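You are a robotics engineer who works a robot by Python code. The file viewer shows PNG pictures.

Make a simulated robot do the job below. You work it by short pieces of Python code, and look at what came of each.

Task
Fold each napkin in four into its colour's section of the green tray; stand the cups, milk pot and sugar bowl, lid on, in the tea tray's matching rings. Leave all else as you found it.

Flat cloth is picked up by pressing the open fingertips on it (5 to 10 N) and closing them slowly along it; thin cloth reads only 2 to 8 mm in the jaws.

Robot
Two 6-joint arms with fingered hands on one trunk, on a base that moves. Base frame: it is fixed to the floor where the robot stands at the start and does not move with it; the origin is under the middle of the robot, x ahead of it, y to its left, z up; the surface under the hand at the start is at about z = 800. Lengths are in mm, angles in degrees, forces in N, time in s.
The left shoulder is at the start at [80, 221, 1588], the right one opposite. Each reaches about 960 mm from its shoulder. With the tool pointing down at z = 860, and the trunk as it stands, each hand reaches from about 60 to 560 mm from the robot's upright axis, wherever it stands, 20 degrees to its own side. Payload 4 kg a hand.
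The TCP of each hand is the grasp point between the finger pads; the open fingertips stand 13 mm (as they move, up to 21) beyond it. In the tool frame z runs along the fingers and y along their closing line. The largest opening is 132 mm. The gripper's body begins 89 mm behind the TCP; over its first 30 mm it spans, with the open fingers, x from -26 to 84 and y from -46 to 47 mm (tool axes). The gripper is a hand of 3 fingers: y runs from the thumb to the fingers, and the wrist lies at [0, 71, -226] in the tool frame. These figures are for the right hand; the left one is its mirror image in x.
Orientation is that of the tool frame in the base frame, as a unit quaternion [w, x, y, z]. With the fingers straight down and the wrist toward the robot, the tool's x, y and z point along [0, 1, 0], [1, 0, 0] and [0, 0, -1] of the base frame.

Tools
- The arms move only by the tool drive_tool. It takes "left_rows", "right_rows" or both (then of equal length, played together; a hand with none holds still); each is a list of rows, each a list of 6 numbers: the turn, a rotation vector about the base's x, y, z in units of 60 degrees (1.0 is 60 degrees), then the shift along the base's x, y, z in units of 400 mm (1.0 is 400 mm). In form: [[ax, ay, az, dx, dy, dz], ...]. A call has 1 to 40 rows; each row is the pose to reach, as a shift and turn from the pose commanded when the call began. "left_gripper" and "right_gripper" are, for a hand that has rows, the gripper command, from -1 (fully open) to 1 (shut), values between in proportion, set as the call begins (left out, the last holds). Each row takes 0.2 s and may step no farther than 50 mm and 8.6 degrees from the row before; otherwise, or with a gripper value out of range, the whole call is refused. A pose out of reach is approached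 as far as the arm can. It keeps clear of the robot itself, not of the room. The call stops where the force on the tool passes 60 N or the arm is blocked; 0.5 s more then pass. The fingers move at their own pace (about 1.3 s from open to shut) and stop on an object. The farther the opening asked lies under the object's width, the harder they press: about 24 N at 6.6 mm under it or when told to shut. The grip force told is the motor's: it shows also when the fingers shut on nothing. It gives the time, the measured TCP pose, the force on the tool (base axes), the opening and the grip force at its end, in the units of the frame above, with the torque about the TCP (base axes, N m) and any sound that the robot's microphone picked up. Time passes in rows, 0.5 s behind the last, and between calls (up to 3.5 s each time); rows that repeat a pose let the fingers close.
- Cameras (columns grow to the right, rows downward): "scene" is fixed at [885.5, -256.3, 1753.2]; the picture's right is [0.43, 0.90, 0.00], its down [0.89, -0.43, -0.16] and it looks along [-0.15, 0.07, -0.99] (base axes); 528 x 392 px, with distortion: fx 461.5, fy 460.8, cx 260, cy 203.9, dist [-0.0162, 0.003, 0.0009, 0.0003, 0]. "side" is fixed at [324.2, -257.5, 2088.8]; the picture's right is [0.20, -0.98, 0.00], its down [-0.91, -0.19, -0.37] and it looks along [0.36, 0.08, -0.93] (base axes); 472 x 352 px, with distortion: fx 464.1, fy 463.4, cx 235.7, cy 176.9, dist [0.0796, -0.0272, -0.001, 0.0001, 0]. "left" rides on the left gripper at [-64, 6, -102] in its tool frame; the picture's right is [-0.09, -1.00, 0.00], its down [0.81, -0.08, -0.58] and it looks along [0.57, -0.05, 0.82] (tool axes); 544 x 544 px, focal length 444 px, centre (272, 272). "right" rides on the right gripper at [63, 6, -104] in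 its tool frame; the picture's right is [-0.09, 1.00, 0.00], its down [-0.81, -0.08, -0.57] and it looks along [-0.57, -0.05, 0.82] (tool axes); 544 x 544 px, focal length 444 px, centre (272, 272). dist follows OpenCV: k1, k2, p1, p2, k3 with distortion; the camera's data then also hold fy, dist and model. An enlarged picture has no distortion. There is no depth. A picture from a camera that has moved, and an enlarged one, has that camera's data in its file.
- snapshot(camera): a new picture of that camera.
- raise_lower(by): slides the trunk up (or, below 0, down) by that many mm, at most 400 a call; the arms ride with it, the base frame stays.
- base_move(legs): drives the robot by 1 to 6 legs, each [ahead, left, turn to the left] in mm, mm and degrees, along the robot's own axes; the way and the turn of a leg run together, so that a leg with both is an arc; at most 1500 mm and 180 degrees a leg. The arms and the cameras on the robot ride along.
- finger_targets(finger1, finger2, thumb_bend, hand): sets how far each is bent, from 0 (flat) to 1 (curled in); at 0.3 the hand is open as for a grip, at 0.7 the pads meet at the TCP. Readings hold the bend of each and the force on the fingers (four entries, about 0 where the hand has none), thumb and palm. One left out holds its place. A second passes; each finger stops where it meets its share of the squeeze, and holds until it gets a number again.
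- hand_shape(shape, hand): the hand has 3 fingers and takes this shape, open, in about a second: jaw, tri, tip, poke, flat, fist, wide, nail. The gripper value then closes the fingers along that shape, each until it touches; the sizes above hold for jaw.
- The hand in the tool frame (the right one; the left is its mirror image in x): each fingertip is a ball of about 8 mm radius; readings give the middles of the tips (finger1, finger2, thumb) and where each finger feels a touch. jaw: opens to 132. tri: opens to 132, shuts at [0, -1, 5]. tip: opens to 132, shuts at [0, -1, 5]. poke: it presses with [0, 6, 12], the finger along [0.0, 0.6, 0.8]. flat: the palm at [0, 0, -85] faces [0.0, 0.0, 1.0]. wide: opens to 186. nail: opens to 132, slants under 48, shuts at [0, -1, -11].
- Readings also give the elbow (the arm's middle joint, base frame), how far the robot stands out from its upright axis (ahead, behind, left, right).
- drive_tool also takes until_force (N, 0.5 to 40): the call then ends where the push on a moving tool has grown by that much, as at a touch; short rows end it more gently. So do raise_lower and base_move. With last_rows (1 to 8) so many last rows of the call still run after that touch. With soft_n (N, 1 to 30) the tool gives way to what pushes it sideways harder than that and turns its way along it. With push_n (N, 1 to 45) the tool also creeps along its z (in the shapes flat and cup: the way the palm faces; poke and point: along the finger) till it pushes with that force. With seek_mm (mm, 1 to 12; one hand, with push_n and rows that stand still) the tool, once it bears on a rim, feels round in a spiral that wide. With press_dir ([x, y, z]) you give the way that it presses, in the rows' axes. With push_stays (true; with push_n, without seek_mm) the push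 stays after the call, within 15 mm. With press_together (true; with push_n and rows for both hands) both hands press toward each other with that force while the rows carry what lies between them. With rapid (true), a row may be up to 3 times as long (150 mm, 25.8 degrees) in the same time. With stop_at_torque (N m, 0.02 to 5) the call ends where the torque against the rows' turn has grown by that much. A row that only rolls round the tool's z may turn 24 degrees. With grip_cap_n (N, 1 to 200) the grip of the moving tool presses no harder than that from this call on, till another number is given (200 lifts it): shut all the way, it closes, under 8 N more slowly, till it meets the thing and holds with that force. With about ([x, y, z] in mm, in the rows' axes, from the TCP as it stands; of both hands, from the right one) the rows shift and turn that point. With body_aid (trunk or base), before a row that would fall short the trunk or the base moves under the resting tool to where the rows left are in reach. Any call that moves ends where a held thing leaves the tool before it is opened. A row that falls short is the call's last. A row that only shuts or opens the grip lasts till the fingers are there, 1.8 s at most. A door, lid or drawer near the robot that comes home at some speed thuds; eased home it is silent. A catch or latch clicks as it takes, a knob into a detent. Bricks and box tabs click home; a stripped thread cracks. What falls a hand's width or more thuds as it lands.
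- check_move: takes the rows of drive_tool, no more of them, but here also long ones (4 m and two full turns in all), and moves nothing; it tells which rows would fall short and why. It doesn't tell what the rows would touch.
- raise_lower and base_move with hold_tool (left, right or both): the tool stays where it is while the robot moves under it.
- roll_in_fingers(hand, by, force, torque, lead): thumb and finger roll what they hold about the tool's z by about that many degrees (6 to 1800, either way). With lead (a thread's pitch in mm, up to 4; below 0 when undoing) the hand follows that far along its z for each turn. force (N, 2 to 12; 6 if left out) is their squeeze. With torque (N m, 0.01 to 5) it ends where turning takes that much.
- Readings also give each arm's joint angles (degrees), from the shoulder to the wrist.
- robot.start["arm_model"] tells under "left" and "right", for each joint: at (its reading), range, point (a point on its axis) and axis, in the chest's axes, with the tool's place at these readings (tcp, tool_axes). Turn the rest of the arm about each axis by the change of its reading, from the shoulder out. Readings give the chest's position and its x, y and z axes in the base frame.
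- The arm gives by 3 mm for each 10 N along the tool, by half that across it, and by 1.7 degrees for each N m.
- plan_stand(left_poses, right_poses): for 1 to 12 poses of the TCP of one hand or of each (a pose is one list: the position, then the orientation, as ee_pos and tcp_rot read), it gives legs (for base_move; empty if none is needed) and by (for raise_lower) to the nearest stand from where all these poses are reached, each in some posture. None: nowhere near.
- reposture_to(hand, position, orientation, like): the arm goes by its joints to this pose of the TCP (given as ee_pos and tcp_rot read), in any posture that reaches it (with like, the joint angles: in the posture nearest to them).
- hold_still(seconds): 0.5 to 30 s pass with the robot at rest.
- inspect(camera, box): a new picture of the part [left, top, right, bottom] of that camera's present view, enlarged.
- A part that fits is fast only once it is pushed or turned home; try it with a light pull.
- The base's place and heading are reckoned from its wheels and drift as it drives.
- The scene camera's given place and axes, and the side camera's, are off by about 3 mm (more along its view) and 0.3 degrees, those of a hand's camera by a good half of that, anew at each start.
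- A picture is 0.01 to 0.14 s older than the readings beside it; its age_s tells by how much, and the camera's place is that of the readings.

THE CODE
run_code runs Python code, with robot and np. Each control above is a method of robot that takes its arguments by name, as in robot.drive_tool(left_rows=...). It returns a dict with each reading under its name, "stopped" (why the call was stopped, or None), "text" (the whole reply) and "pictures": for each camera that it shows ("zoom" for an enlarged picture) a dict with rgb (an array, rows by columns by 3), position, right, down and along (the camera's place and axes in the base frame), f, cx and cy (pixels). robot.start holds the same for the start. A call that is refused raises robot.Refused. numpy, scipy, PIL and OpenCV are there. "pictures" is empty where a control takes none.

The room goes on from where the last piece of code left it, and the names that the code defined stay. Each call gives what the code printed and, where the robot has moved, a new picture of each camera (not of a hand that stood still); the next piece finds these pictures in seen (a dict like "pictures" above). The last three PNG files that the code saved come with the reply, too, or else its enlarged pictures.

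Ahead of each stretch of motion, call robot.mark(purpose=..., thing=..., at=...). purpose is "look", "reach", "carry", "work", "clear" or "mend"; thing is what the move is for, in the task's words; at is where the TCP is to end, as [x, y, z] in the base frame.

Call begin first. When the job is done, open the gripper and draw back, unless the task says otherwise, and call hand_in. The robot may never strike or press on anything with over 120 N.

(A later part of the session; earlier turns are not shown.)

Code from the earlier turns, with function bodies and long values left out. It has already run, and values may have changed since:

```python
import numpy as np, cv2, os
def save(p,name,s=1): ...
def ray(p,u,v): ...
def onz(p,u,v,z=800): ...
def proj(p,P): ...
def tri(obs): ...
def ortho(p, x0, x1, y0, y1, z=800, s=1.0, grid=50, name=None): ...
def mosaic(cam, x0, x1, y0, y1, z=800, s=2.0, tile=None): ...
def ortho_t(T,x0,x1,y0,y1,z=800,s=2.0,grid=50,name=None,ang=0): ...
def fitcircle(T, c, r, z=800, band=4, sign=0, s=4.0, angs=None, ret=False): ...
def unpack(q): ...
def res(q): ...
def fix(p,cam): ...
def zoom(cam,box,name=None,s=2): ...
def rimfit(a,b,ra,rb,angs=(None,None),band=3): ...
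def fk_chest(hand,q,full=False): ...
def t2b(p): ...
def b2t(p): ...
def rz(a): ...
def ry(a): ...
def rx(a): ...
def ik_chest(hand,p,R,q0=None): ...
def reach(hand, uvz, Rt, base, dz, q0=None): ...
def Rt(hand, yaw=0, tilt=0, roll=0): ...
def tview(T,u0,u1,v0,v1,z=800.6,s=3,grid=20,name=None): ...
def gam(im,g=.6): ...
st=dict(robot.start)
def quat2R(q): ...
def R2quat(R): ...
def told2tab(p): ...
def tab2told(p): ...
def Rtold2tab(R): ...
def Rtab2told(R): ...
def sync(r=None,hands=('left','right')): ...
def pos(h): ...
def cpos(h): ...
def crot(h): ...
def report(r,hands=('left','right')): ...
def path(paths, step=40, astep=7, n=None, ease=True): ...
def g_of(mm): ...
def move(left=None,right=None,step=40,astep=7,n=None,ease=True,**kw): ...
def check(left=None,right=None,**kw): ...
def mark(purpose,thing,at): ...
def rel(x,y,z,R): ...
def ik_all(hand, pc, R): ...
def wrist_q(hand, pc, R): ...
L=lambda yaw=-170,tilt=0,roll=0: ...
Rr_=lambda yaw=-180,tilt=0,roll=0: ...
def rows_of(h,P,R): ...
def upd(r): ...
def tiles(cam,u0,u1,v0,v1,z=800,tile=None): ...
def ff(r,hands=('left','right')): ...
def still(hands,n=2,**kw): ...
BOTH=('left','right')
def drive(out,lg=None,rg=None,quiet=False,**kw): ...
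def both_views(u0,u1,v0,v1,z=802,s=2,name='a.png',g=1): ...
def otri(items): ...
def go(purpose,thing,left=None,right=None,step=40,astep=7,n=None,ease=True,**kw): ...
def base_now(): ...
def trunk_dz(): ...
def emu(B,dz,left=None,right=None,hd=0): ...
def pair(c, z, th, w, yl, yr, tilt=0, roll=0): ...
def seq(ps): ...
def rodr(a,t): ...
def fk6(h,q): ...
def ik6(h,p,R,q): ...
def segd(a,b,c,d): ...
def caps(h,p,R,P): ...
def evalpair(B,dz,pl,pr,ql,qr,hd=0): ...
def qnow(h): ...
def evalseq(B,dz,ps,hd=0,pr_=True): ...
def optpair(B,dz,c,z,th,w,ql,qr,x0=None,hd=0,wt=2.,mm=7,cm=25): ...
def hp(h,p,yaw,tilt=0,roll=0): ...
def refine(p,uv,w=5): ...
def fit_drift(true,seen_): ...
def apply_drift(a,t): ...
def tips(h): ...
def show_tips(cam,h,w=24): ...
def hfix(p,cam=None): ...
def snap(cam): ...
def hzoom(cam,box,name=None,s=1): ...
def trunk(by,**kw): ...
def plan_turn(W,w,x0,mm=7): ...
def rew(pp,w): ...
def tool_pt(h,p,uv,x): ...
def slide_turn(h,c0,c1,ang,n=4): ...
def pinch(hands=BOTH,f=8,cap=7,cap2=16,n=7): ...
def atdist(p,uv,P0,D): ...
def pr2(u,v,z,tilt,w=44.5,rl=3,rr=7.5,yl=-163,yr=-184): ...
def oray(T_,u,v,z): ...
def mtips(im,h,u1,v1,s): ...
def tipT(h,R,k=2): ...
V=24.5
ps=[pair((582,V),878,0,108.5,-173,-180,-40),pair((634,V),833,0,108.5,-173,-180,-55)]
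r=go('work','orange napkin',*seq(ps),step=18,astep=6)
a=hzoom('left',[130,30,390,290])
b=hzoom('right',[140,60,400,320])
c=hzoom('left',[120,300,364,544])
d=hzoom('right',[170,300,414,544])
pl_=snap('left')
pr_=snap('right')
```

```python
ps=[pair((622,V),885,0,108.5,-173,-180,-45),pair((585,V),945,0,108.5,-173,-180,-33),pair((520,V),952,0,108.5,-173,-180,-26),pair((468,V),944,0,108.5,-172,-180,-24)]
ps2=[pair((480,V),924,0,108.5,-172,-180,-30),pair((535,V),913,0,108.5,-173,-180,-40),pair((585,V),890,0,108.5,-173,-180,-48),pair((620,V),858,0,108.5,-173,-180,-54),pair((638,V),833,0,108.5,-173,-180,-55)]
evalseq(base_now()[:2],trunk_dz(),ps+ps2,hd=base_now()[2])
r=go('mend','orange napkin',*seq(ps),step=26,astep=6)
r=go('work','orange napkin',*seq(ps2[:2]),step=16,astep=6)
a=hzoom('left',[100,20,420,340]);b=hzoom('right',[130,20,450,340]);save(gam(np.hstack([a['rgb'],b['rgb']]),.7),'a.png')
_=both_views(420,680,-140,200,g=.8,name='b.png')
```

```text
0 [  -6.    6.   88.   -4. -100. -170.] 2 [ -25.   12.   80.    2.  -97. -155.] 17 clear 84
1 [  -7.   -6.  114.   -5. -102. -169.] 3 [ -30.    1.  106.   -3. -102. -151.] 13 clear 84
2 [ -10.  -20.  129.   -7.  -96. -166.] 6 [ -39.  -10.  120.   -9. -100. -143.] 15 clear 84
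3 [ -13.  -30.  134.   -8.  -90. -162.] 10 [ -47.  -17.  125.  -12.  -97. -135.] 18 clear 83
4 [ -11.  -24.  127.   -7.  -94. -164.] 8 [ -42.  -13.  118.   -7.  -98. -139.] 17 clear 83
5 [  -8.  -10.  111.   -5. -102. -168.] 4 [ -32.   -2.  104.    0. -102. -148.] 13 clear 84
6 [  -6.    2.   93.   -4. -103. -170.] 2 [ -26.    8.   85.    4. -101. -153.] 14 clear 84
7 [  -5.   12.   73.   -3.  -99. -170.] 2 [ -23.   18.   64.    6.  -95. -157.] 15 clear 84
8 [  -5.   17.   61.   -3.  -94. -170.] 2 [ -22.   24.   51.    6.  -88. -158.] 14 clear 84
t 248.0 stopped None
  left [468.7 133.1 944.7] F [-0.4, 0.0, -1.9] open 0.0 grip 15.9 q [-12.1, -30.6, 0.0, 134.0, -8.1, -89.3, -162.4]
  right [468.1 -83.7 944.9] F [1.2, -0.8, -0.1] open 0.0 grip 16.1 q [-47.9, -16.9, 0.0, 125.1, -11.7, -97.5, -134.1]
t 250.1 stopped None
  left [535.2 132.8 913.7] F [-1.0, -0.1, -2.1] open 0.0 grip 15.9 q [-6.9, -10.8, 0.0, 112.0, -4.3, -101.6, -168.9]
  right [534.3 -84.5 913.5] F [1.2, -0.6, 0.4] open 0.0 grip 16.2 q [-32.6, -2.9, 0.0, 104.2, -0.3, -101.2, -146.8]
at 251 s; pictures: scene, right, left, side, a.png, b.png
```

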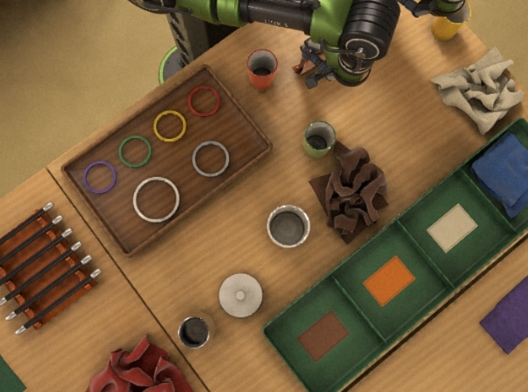

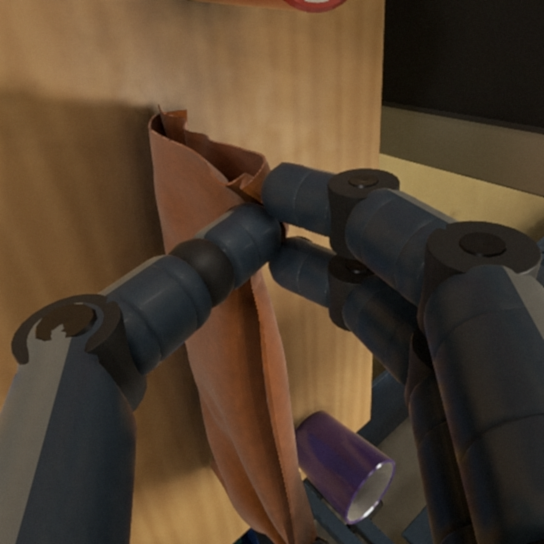

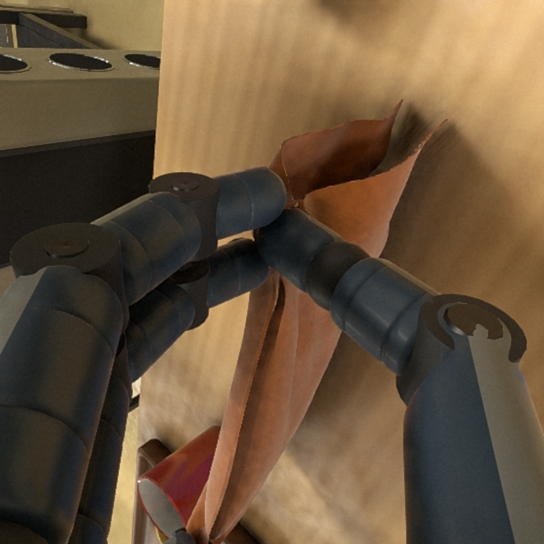

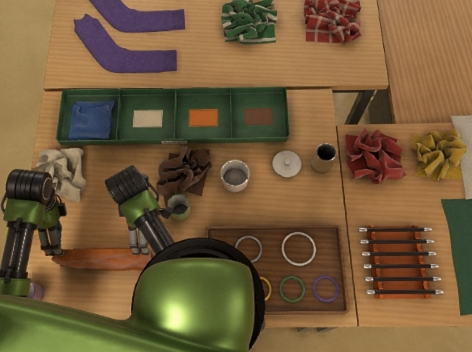

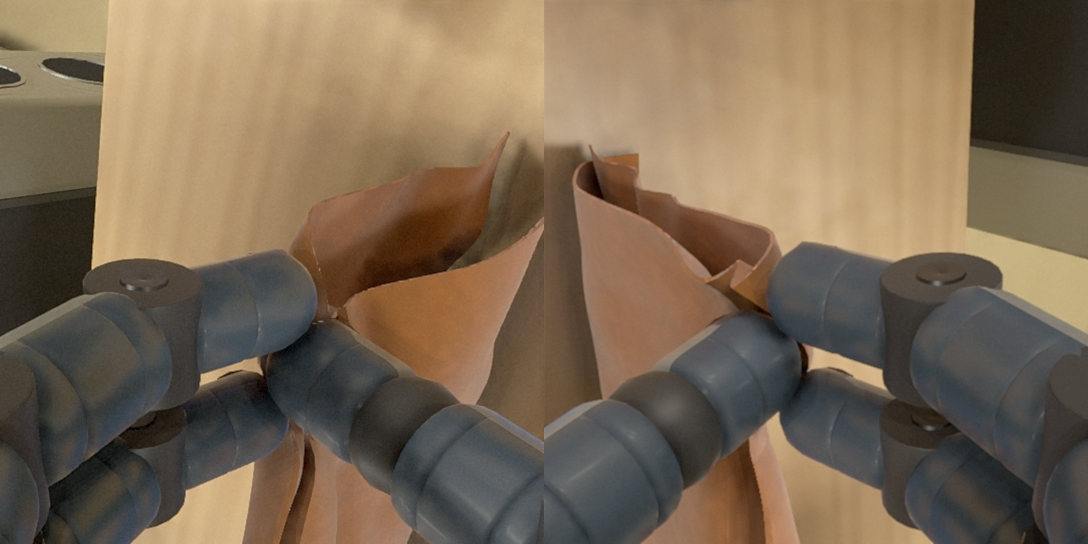

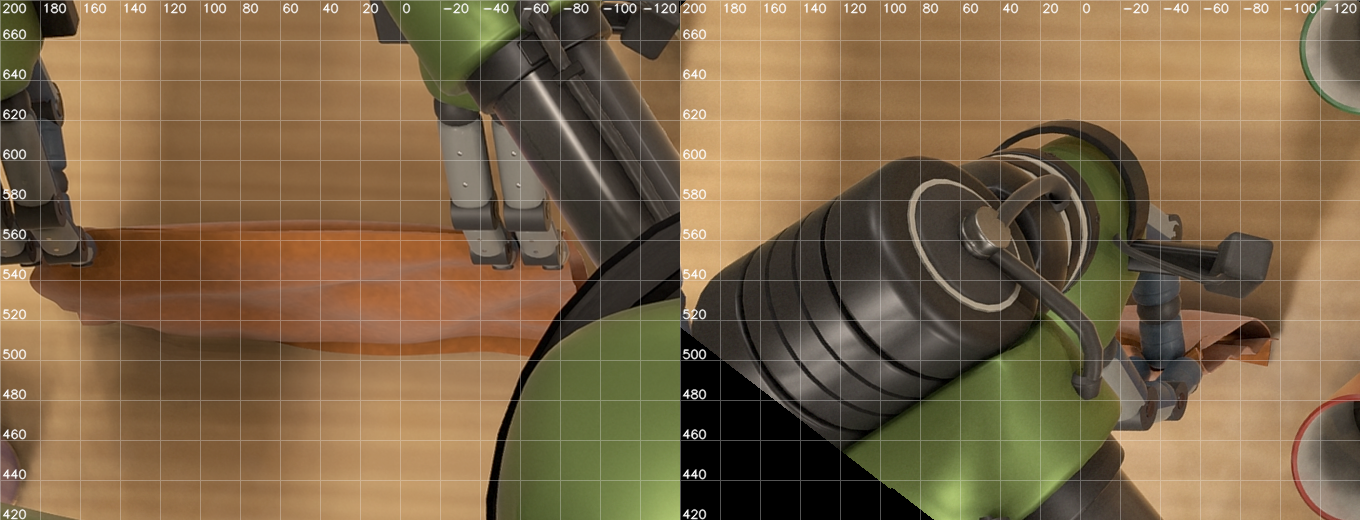

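```python
print(st['time_s'],pos('left').round(1),pos('right').round(1),trunk_dz())
pl_=snap('left');pr_=snap('right')
for uv in ((447,120),(402,100)): print('L',uv,[b2t(onz(pl_,*uv,z)).round(0) for z in (802,815)])
for uv in ((186,111),(158,106)): print('R',uv,[b2t(onz(pr_,*uv,z)).round(0) for z in (802,815)])
a=hzoom('left',[250,60,480,290]);b=hzoom('right',[170,320,394,544]);save(gam(np.hstack([a['rgb'],b['rgb']]),.65),'a.png',1.4)
```

```text
250.1 [535.2 132.8 913.7] [534.3 -84.5 913.5] 108.60000000000014
L (447, 120) [array([538., 158., 802.]), array([541., 160., 815.])]
L (402, 100) [array([516., 159., 802.]), array([521., 161., 815.])]
R (186, 111) [array([498., -93., 802.]), array([505., -97., 815.])]
R (158, 106) [array([511., -99., 802.]), array([ 517., -102.,  815.])]
at 251 s; pictures: a.png
```

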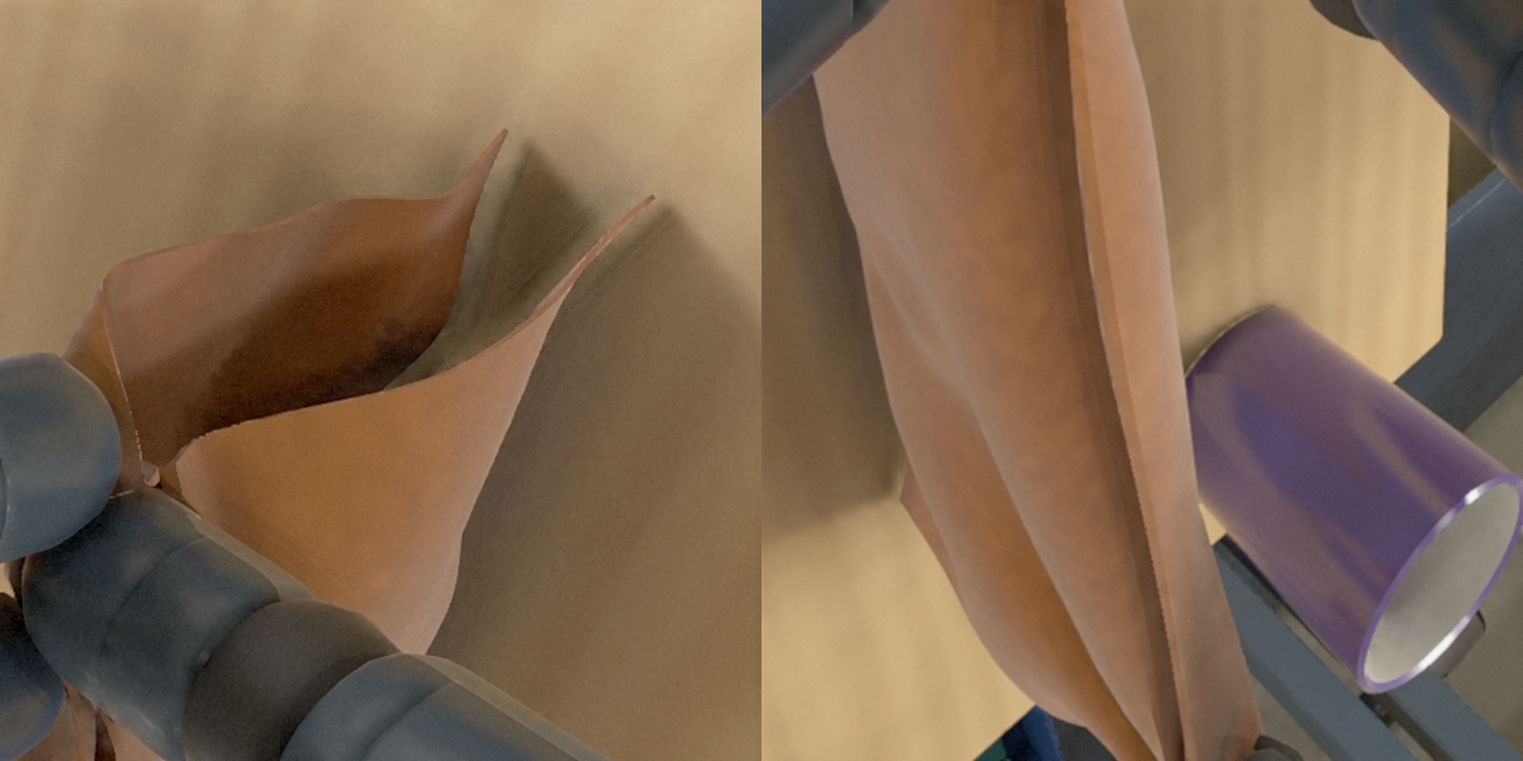

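```python
def pz(u,zl,zr,t,V=24.5,w=108.5,yl=-173,yr=-180):
    a,b=pair((u,V),zl,0,w,yl,yr,t); b[0][2]=zr; return a,b
ps=[pz(552,902,908,-43),pz(585,892,896,-48),pz(612,876,878,-52)]
r=go('work','orange napkin',*seq(ps),step=14,astep=6)
a=hzoom('left',[130,20,450,340]);b=hzoom('right',[100,20,420,340]);save(gam(np.hstack([a['rgb'],b['rgb']]),.7),'a.png',1.3)
_=both_views(460,700,-140,200,g=.8,name='b.png')
```

```text
t 252.9 stopped None
  left [612.4 132.9 876.3] F [-1.0, 0.9, -2.7] open 0.0 grip 16.2 q [-5.2, 7.4, 0.0, 82.4, -3.5, -101.8, -170.6]
  right [611.9 -83.9 878.3] F [1.2, -2.1, 0.7] open 0.0 grip 15.7 q [-24.4, 14.0, 0.0, 73.8, 5.2, -98.8, -154.6]
at 253 s; pictures: scene, right, left, side, a.png, b.png
```

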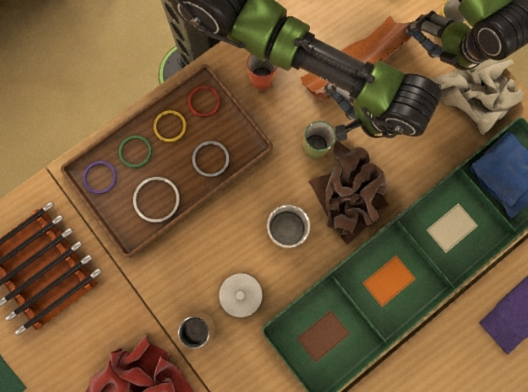

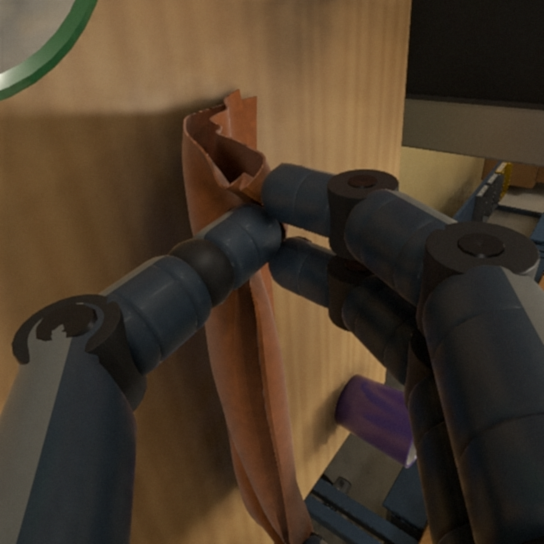

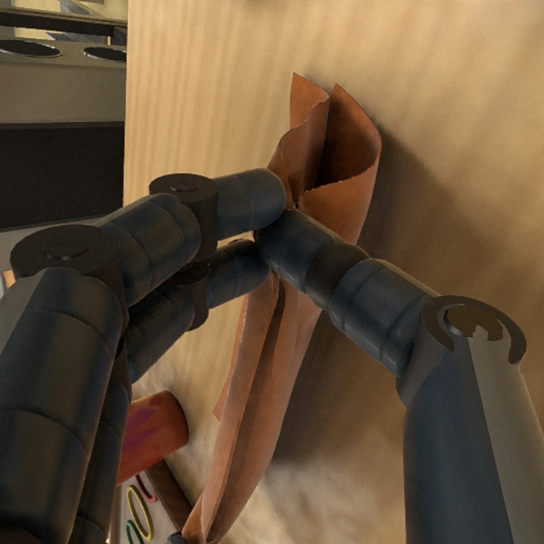

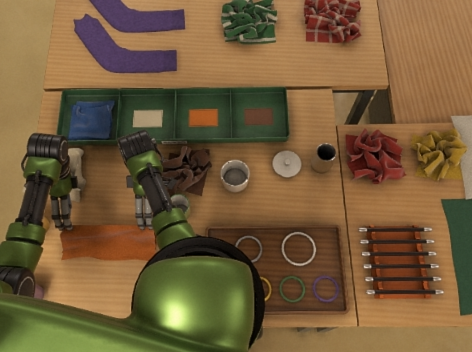

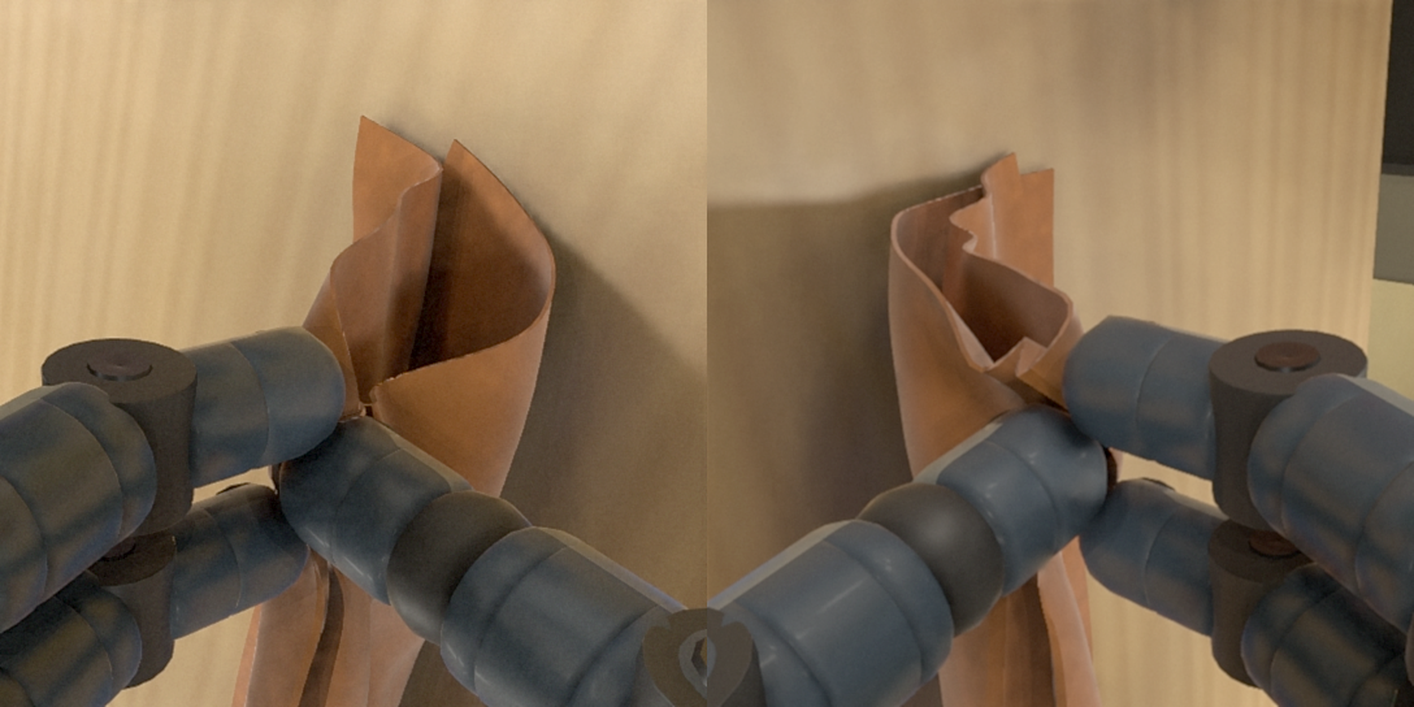

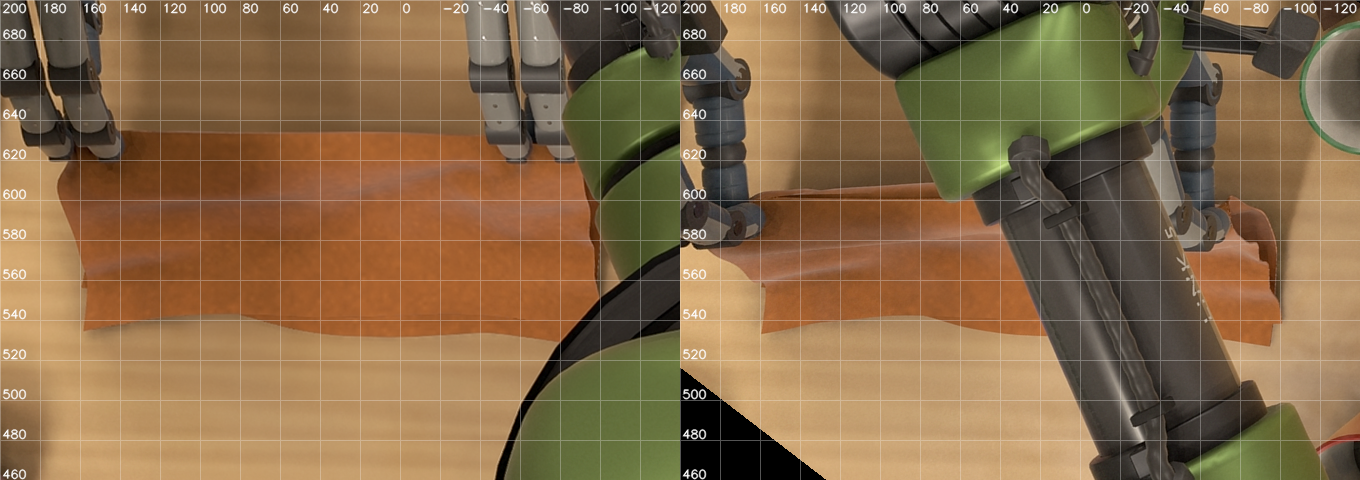

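```python
ps=[pz(638,857,857,-52),pz(655,834,834,-50)]
r=go('work','orange napkin',*seq(ps),step=14,astep=6)
a=hzoom('left',[100,20,420,340]);b=hzoom('right',[100,20,420,340]);save(gam(np.hstack([a['rgb'],b['rgb']]),.7),'a.png',1.3)
_=both_views(480,720,-140,200,g=.8,name='b.png')
```

```text
t 254.7 stopped None
  left [655.6 132.9 834.4] F [-1.0, 0.3, -2.0] open 0.0 grip 15.8 q [-4.9, 14.9, 0.0, 66.1, -3.8, -91.3, -170.2]
  right [655.  -83.7 834.1] F [1.5, -1.3, 0.6] open 0.0 grip 16.1 q [-22.8, 21.9, 0.0, 55.6, 3.9, -86.9, -157.1]
at 255 s; pictures: scene, right, left, side, a.png, b.png
```

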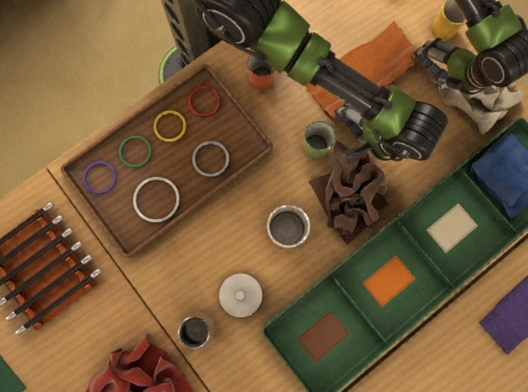

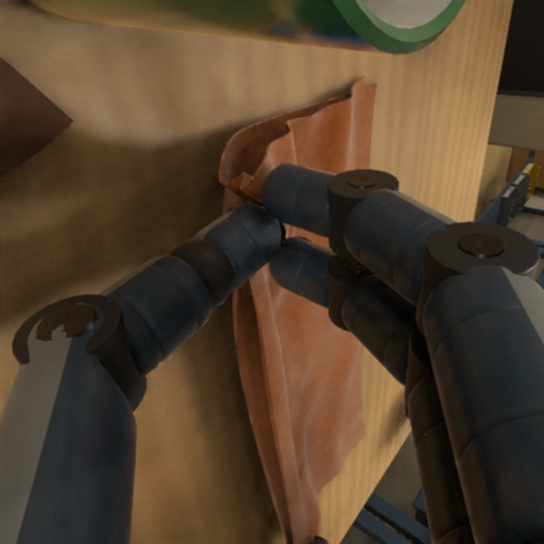

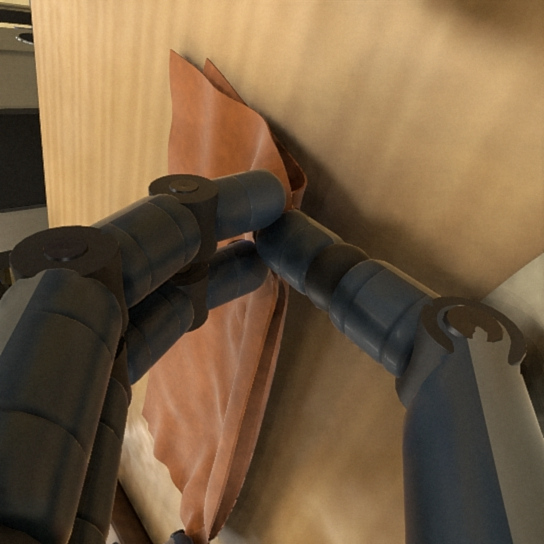

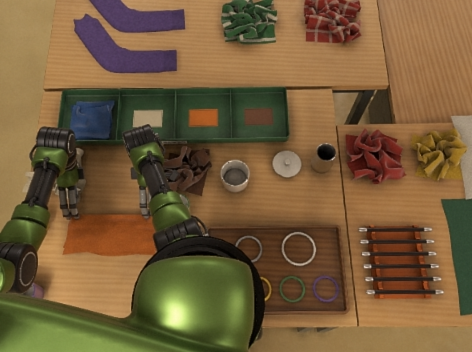

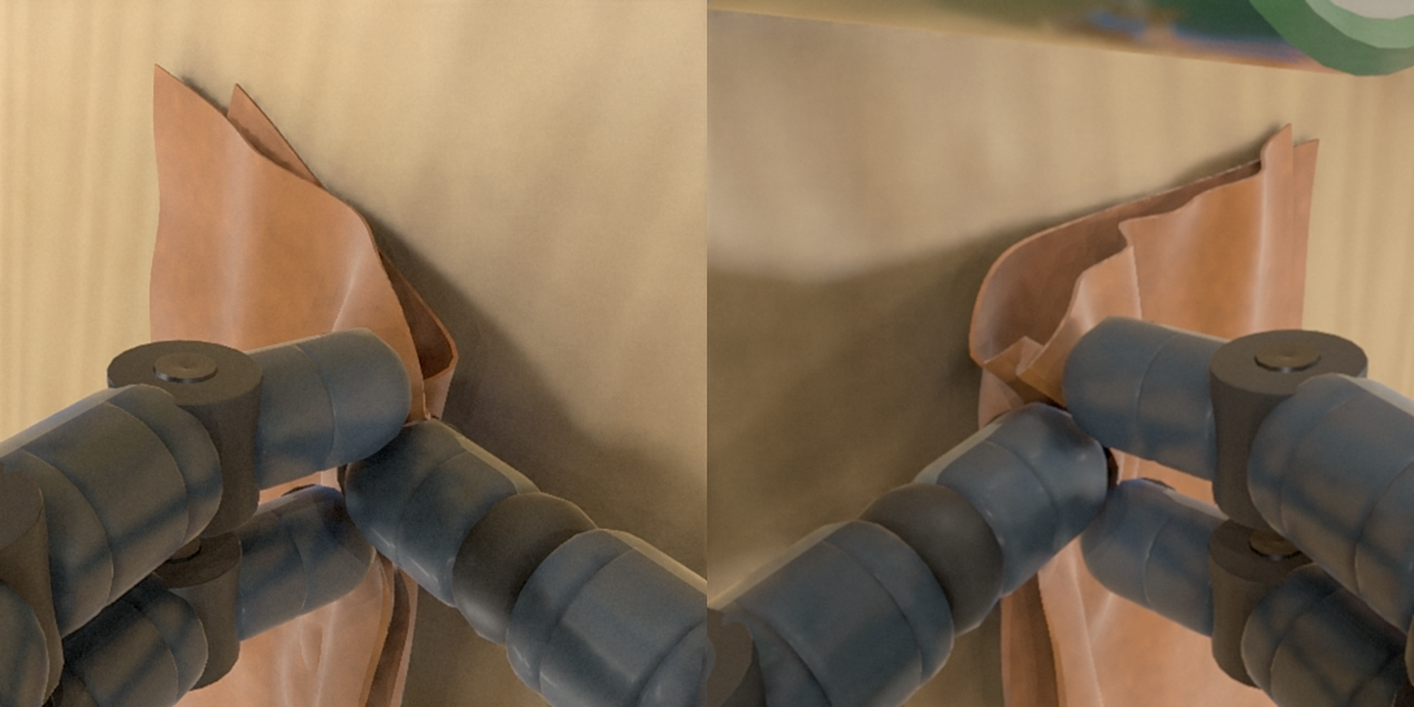

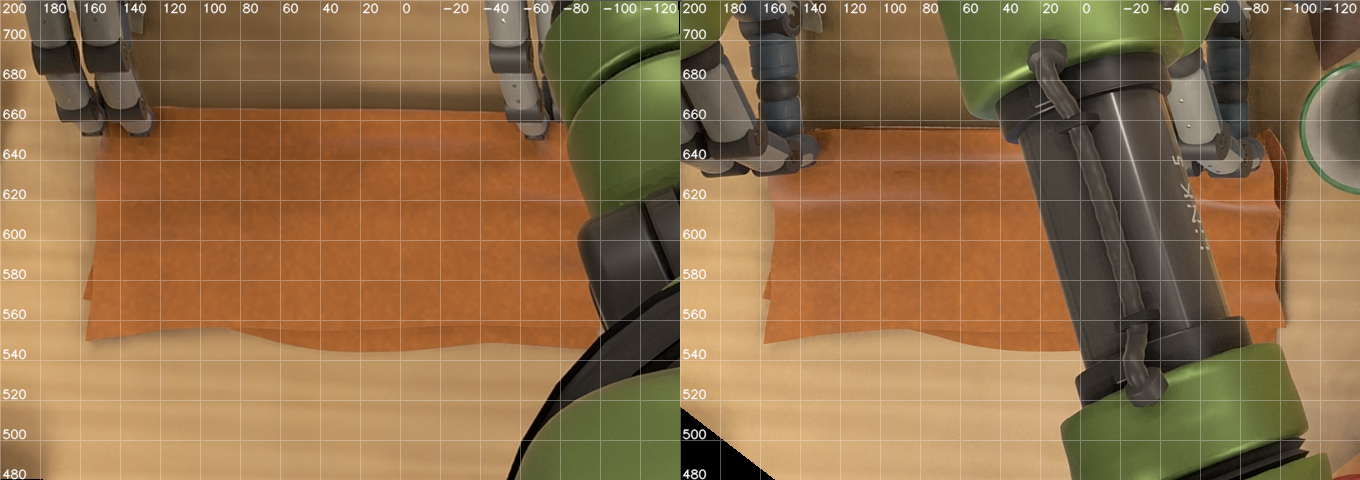

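```python
a=hzoom('left',[230,110,350,230]);b=hzoom('right',[230,424,350,544]);c=hzoom('left',[220,230,340,350])
save(gam(np.hstack([a['rgb'],c['rgb'],b['rgb']]),.55),'a.png')
pl_=snap('left')
for uv in ((208,58),(260,115),(306,181),(294,194)): print('L',uv,[b2t(onz(pl_,*uv,z)).round(0) for z in (802,810,820)])
```

```text
L (208, 58) [array([573., 161., 802.]), array([585., 164., 810.]), array([599., 167., 820.])]
L (260, 115) [array([609., 152., 802.]), array([617., 155., 810.]), array([628., 159., 820.])]
L (306, 181) [array([637., 140., 802.]), array([644., 144., 810.]), array([652., 150., 820.])]
L (294, 194) [array([634., 134., 802.]), array([641., 138., 810.]), array([649., 144., 820.])]
at 255 s; pictures: a.png
```

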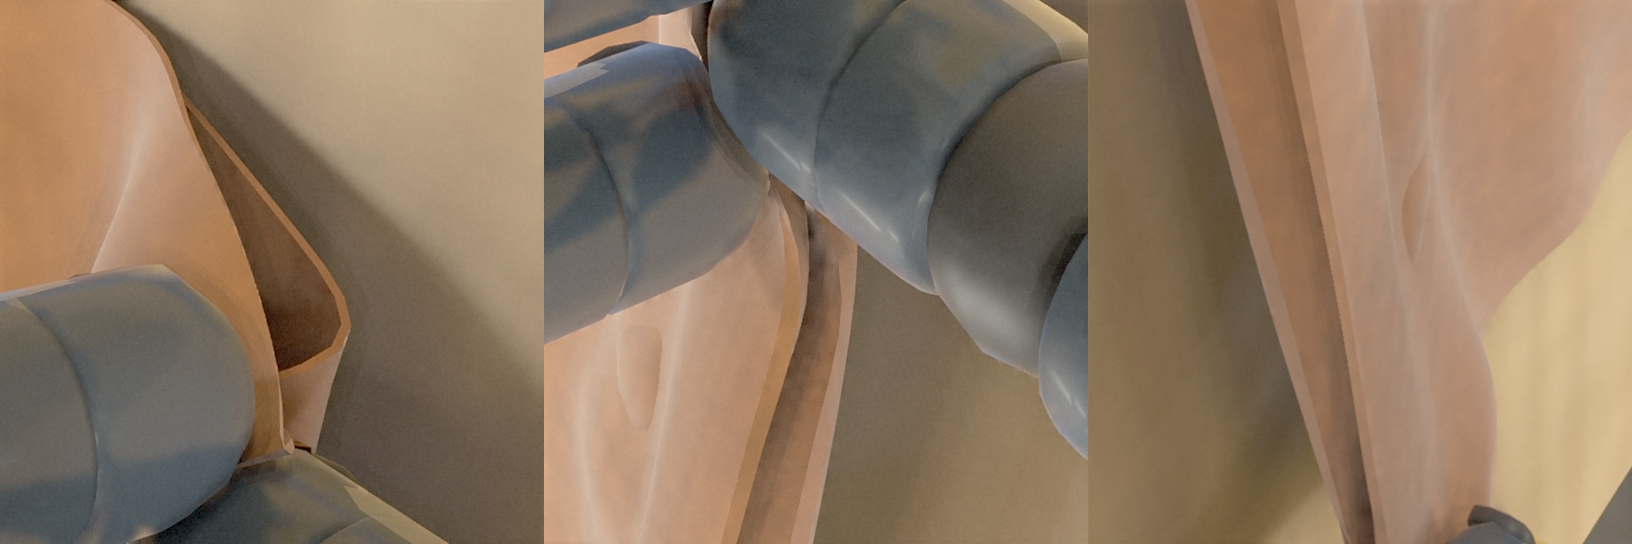

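```python
mark('clear','orange napkin',(680,133,880))
r=still(BOTH,1,lg=14,rg=14,quiet=True)
p1=pair((674,V),848,0,108.5,-173,-180,-46);p2=pair((676,V),885,0,108.5,-171,-180,-28)
pl=[p1[0],p2[0],((635,125,900),L(-150,-8)),((615,85,885),L(-120,0)),((610,32,858),L(-92,0))]
pr=[p1[1],p2[1],((660,-120,925),Rr_(-178,-15)),((630,-175,945),Rr_(-174,-5)),((612,-205,945),Rr_(-170,0))]
out=path(dict(left=pl,right=pr),step=32)
c=robot.check_move(**{h+'_rows':rows_of(h,*out[h]) for h in out});print(c['text'][:300]);assert 'every row' in c['text']
N=len(out['left'][0]);k=int(np.argmax(out['left'][0][:,2]>880))+1;print(N,k)
drive({h:(P[:k],R[:k]) for h,(P,R) in out.items()},quiet=True)
mark('reach','orange napkin',(610,32,858))
r=drive({h:(P[k:],R[k:]) for h,(P,R) in out.items()},lg=112,rg=46)
_=both_views(500,740,-140,200,g=.8,name='b.png')
```

```text
every row is in reach
left fingertips at the last pose, as now bent (base frame): [[581.0, 144.0, 853.0], [605.0, 149.0, 853.0], [588.0, 177.0, 854.0]]
right fingertips at the last pose, as now bent (base frame): [[628.0, -83.0, 940.0], [627.0, -59.0, 940.0], [659.0, -70.0, 941.0]]
20 5
t 261.5 stopped None
  left [610.   31.8 858.8] F [0.4, -0.3, 0.4] open 111.3 grip 0.0 q [-35.0, -4.7, 0.0, 98.1, -36.2, -113.0, -66.0]
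  right [ 611.5 -205.1  945.1] F [0.4, 0.4, 0.4] open 45.9 grip 0.0 q [-21.4, -21.3, 0.0, 127.0, -20.8, -71.5, -147.5]
at 261 s; pictures: scene, right, left, side, b.png
```

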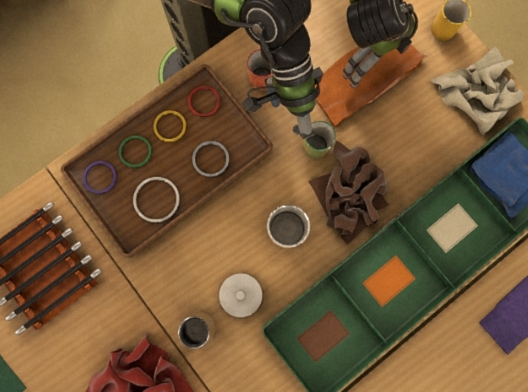

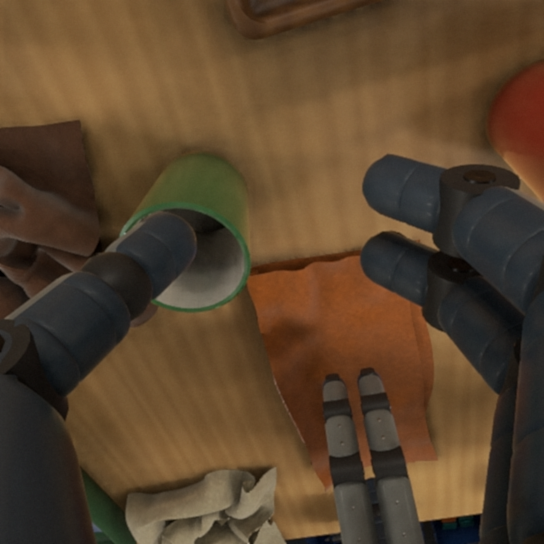

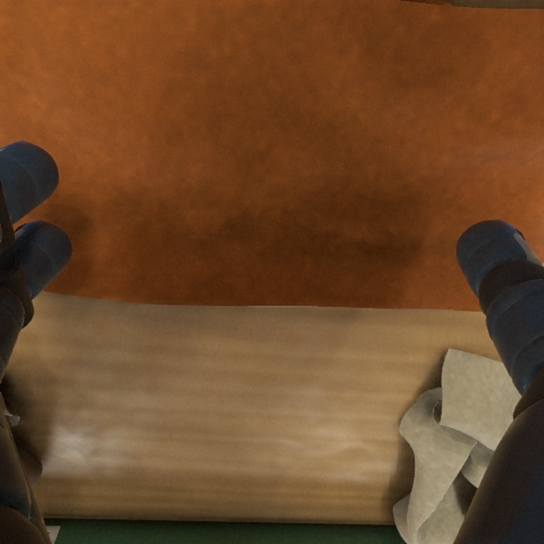

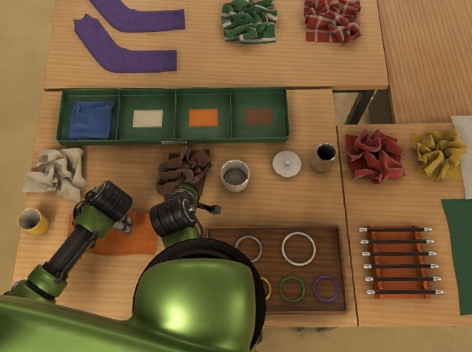

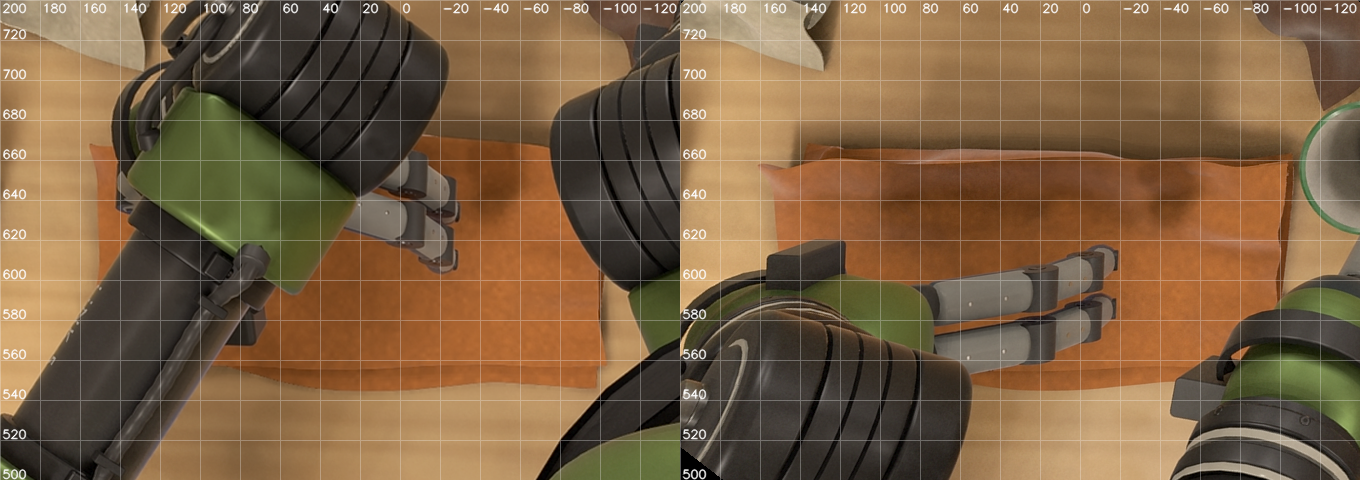

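```python
print(st['left_fingertips'])
r=go('reach','orange napkin',left=[((610,30,819),L(-90,0))],step=16,quiet=True)
r=still(['left'],3,push_n=7);ff(r,['left'])
def slide_turn(h,c0,c1,ang,n=6,k=2.8):
    p0=cpos(h);R0_=crot(h);off=p0-np.array([*c0,p0[2]]);W=[]
    for s in np.linspace(0,1,n+1)[1:]:
        c=np.array(c0)+(np.array(c1)-np.array(c0))*min(1,s*k)
        W.append((np.array([*c,p0[2]])+rz(ang*s)@off,rz(ang*s)@R0_))
    return W
r=go('work','orange napkin',left=slide_turn('left',(606,29),(560,36),-92),astep=7,step=20,push_n=7);ff(r,['left'])
_=both_views(410,730,-90,170,g=.8)
```

```text
[[-12.2, 64.7, 4.3], [12.3, 64.2, 4.9], [-0.2, -65.2, 4.1]]
t 263.9 stopped None
  left [610.1  29.9 813.9] F [0.5, -0.3, 5.1] open 111.0 grip 0.1 q [-34.8, -3.2, 0.0, 89.1, -33.7, -108.0, -59.7]
   left fingers [0.0, 0.0, 0.0, 0.1, 0.0, 0.0] tips [[-12.2, 64.7, 4.3], [12.3, 64.2, 4.9], [-0.2, -65.2, 4.1]] tq [-0.02, 0.09, -0.02]
t 268.0 stopped None
  left [561.   31.1 813.8] F [0.6, -1.2, 7.4] open 99.5 grip 0.4 q [-36.5, -24.2, 0.0, 106.8, -27.5, -51.5, -134.2]
   left fingers [0.1, 0.1, 0.0, 0.0, 0.0, 0.0] tips [[-12.0, 60.0, 5.1], [11.6, 59.0, 5.1], [-0.6, -60.3, 3.9]] tq [0.1, 0.2, 0.16]
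at 268 s; pictures: scene, left, side, a.png
```

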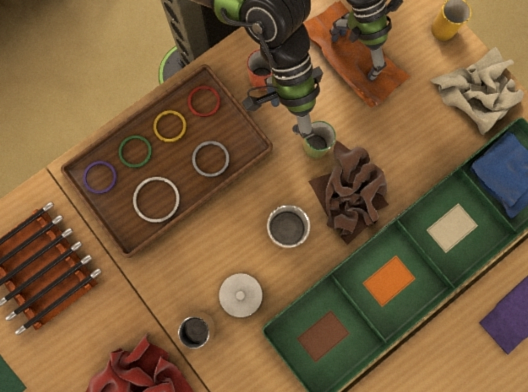

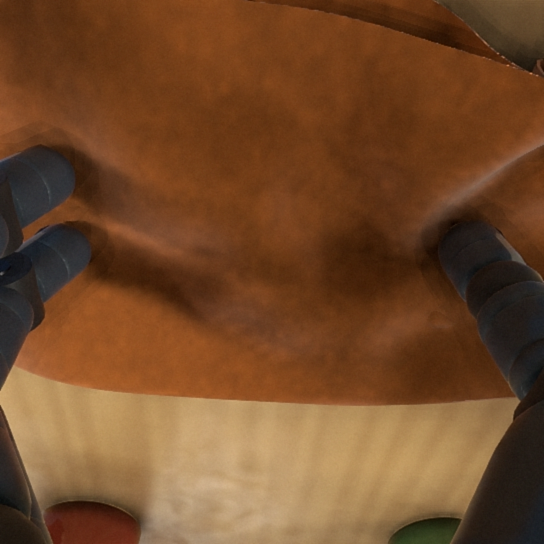

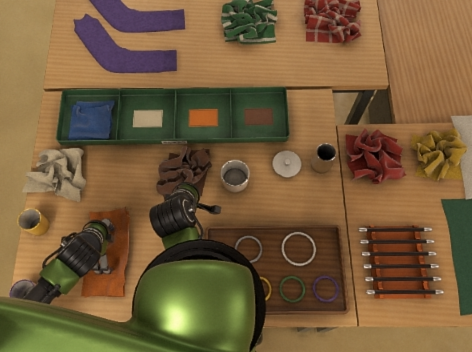

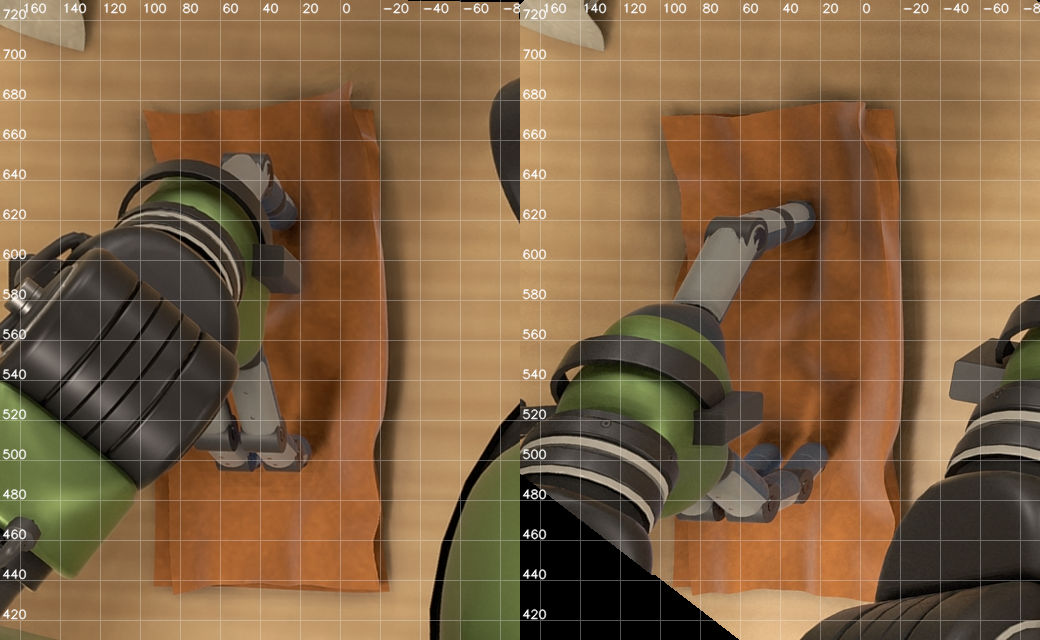

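```python
r=still(['left'],3,push_n=6,lg=122);ff(r,['left'])
_=both_views(410,730,-90,170,g=.8)
```

```text
t 269.9 stopped None
  left [560.9  30.7 815.5] F [1.6, 0.4, 8.9] open 120.0 grip 3.4 q [-36.6, -24.5, 0.0, 107.2, -27.6, -51.2, -134.3]
   left fingers [0.1, 0.0, 0.0, 0.0, 0.0, 0.0] tips [[-12.0, 64.1, 6.7], [12.3, 62.8, 7.2], [0.3, -63.9, 6.2]] tq [-0.03, 0.24, -0.01]
at 270 s; pictures: scene, left, side, a.png
```

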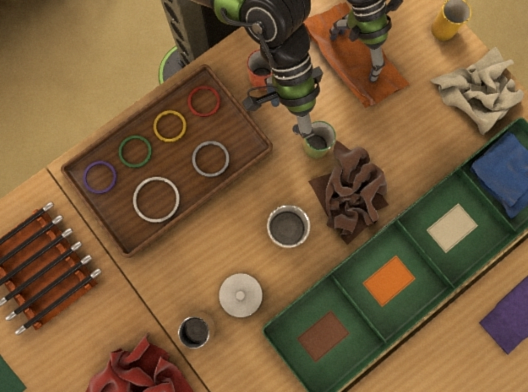

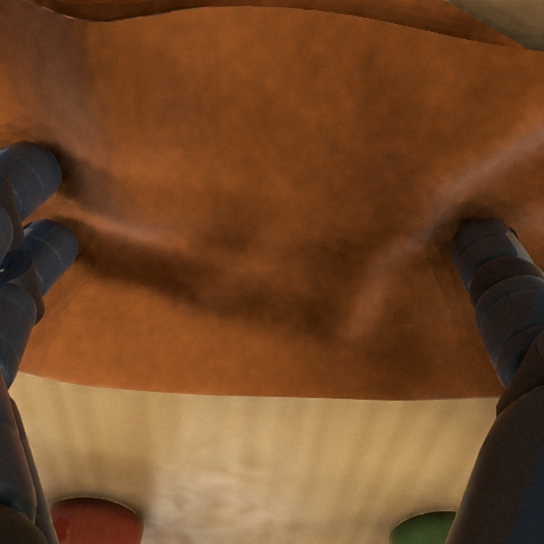

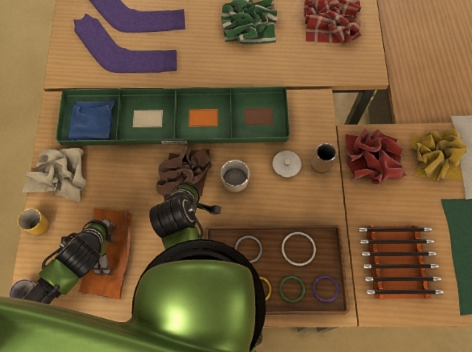

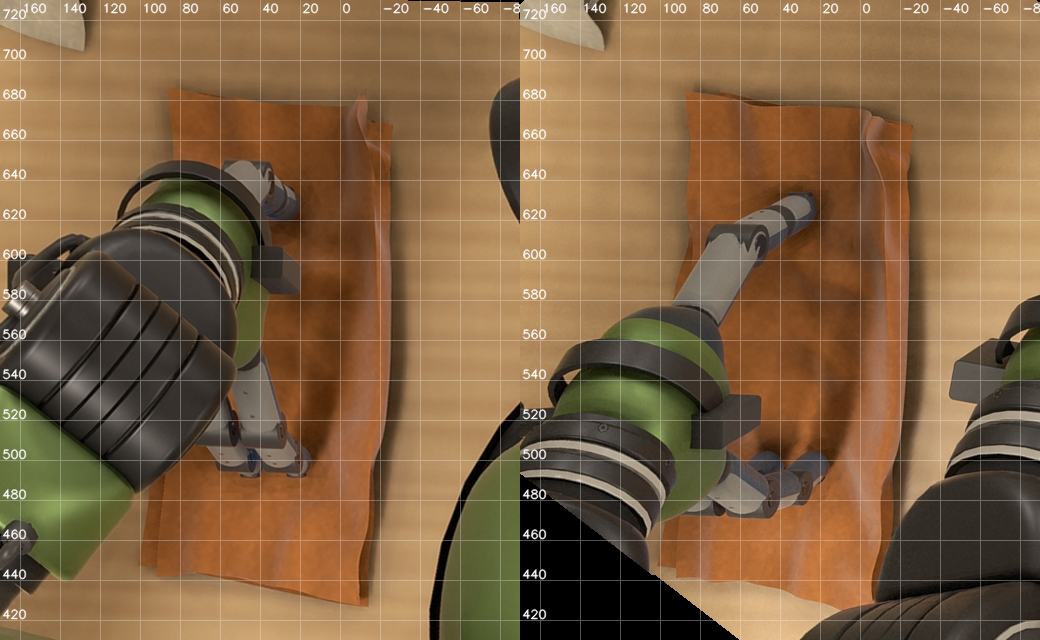

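```python
sync()
B=base_now()[:2];hd=base_now()[2]
def pp2(c,z,th,w,yl,yr,rl,rr,tilt=0):
    d=rz(th)@np.array([0,w,0]);c=np.array([c[0],c[1],z],float)
    return (c+d,rz(th)@Rt('left',yl,tilt,rl)),(c-d,rz(th)@Rt('right',yr,tilt,rr))
for w,yl,yr,rl,rr in ((40,-180,-184,4,4),(38,-181,-186,4,4),(36,-181,-186,4,5),(36,-181,-186,5,5),(34,-181,-186,5,6),(32,-181,-188,6,6)):
    a,b=pp2((556,33),815,-4,w,yl,yr,rl,rr);a2,b2=pp2((556,33),850,-4,w,yl,yr,rl,rr)
    t=emu(B,trunk_dz(),[((562,35,850),L(-182)),a2,a],[((590,-130,925),Rr_(-175)),b2,b],hd=hd)
    print(w,yl,yr,rl,rr,t[:200], evalseq(B,trunk_dz(),[(a,b)],hd=hd,pr_=False).round())
```

```text
40 -180 -184 4 4 every row is in reach [[17. 50. -8.]]
38 -181 -186 4 4 every row is in reach [[ 16.  50. -11.]]
36 -181 -186 4 5 every row is in reach [[ 17.  50. -12.]]
36 -181 -186 5 5 every row is in reach [[ 15.  50. -10.]]
34 -181 -186 5 6 every row is in reach [[ 16.  50. -12.]]
32 -181 -188 6 6 every row is in reach [[ 15.  50. -14.]]
at 270 s; pictures: scene, side
```

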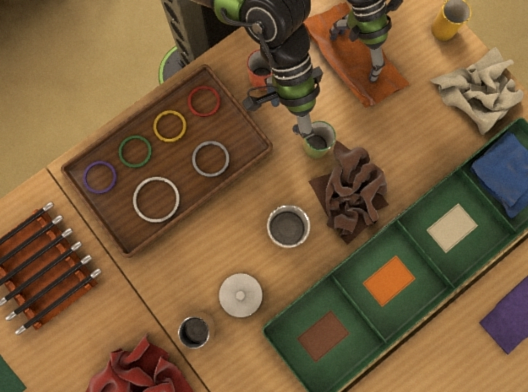

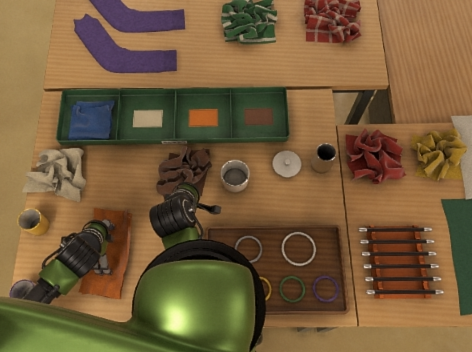

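```python
a,b=pp2((556,33),846,-4,39,-181,-185,4,4)
pl=[(cpos('left')+[0,0,22],crot('left')),((558,55,850),L(-183,0,2)),(a[0]+[0,0,4],a[1]),a]
pr=[((608,-195,942),Rr_(-171,0)),((580,-110,915),Rr_(-177,0,2)),((557,-25,868),Rr_(-181,0,4)),b]
out=path(dict(left=pl,right=pr),step=35)
c=robot.check_move(**{h+'_rows':rows_of(h,*out[h]) for h in out});print(c['text'][:100]);assert 'every row' in c['text']
k=int(np.argmax(out['left'][0][:,2]>830))+1;print(len(out['left'][0]),k)
mark('reach','orange napkin',a[0])
drive({h:(P[:k],R[:k]) for h,(P,R) in out.items()},quiet=True)
r=drive({h:(P[k:],R[k:]) for h,(P,R) in out.items()},lg=46,rg=46)
T,T2=both_views(410,730,-90,170,g=.8)
pl_=snap('left');pr_=snap('right')
save(gam(np.hstack([mtips(tview([pl_],470,640,10,130,803,4.5,10),'left',640,130,4.5),mtips(tview([pr_],470,640,-60,60,803,4.5,10),'right',640,60,4.5)]),.7),'b.png')
```

```text
every row is in reach
left fingertips at the last pose, as now bent (base frame): [[466.0, 194.0, 83
10 2
t 274.0 stopped None
  left [559.4  72.  845.9] F [0.2, 0.1, -0.7] open 46.5 grip 0.0 q [-21.4, -29.8, 0.0, 115.5, -10.0, -46.5, -158.1]
  right [554.2  -6.  845.6] F [-0.2, 0.3, -0.2] open 45.9 grip 0.1 q [-57.6, -11.6, 0.0, 102.3, -34.0, -67.1, -114.7]
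at 274 s; pictures: scene, right, left, side, a.png, b.png
```

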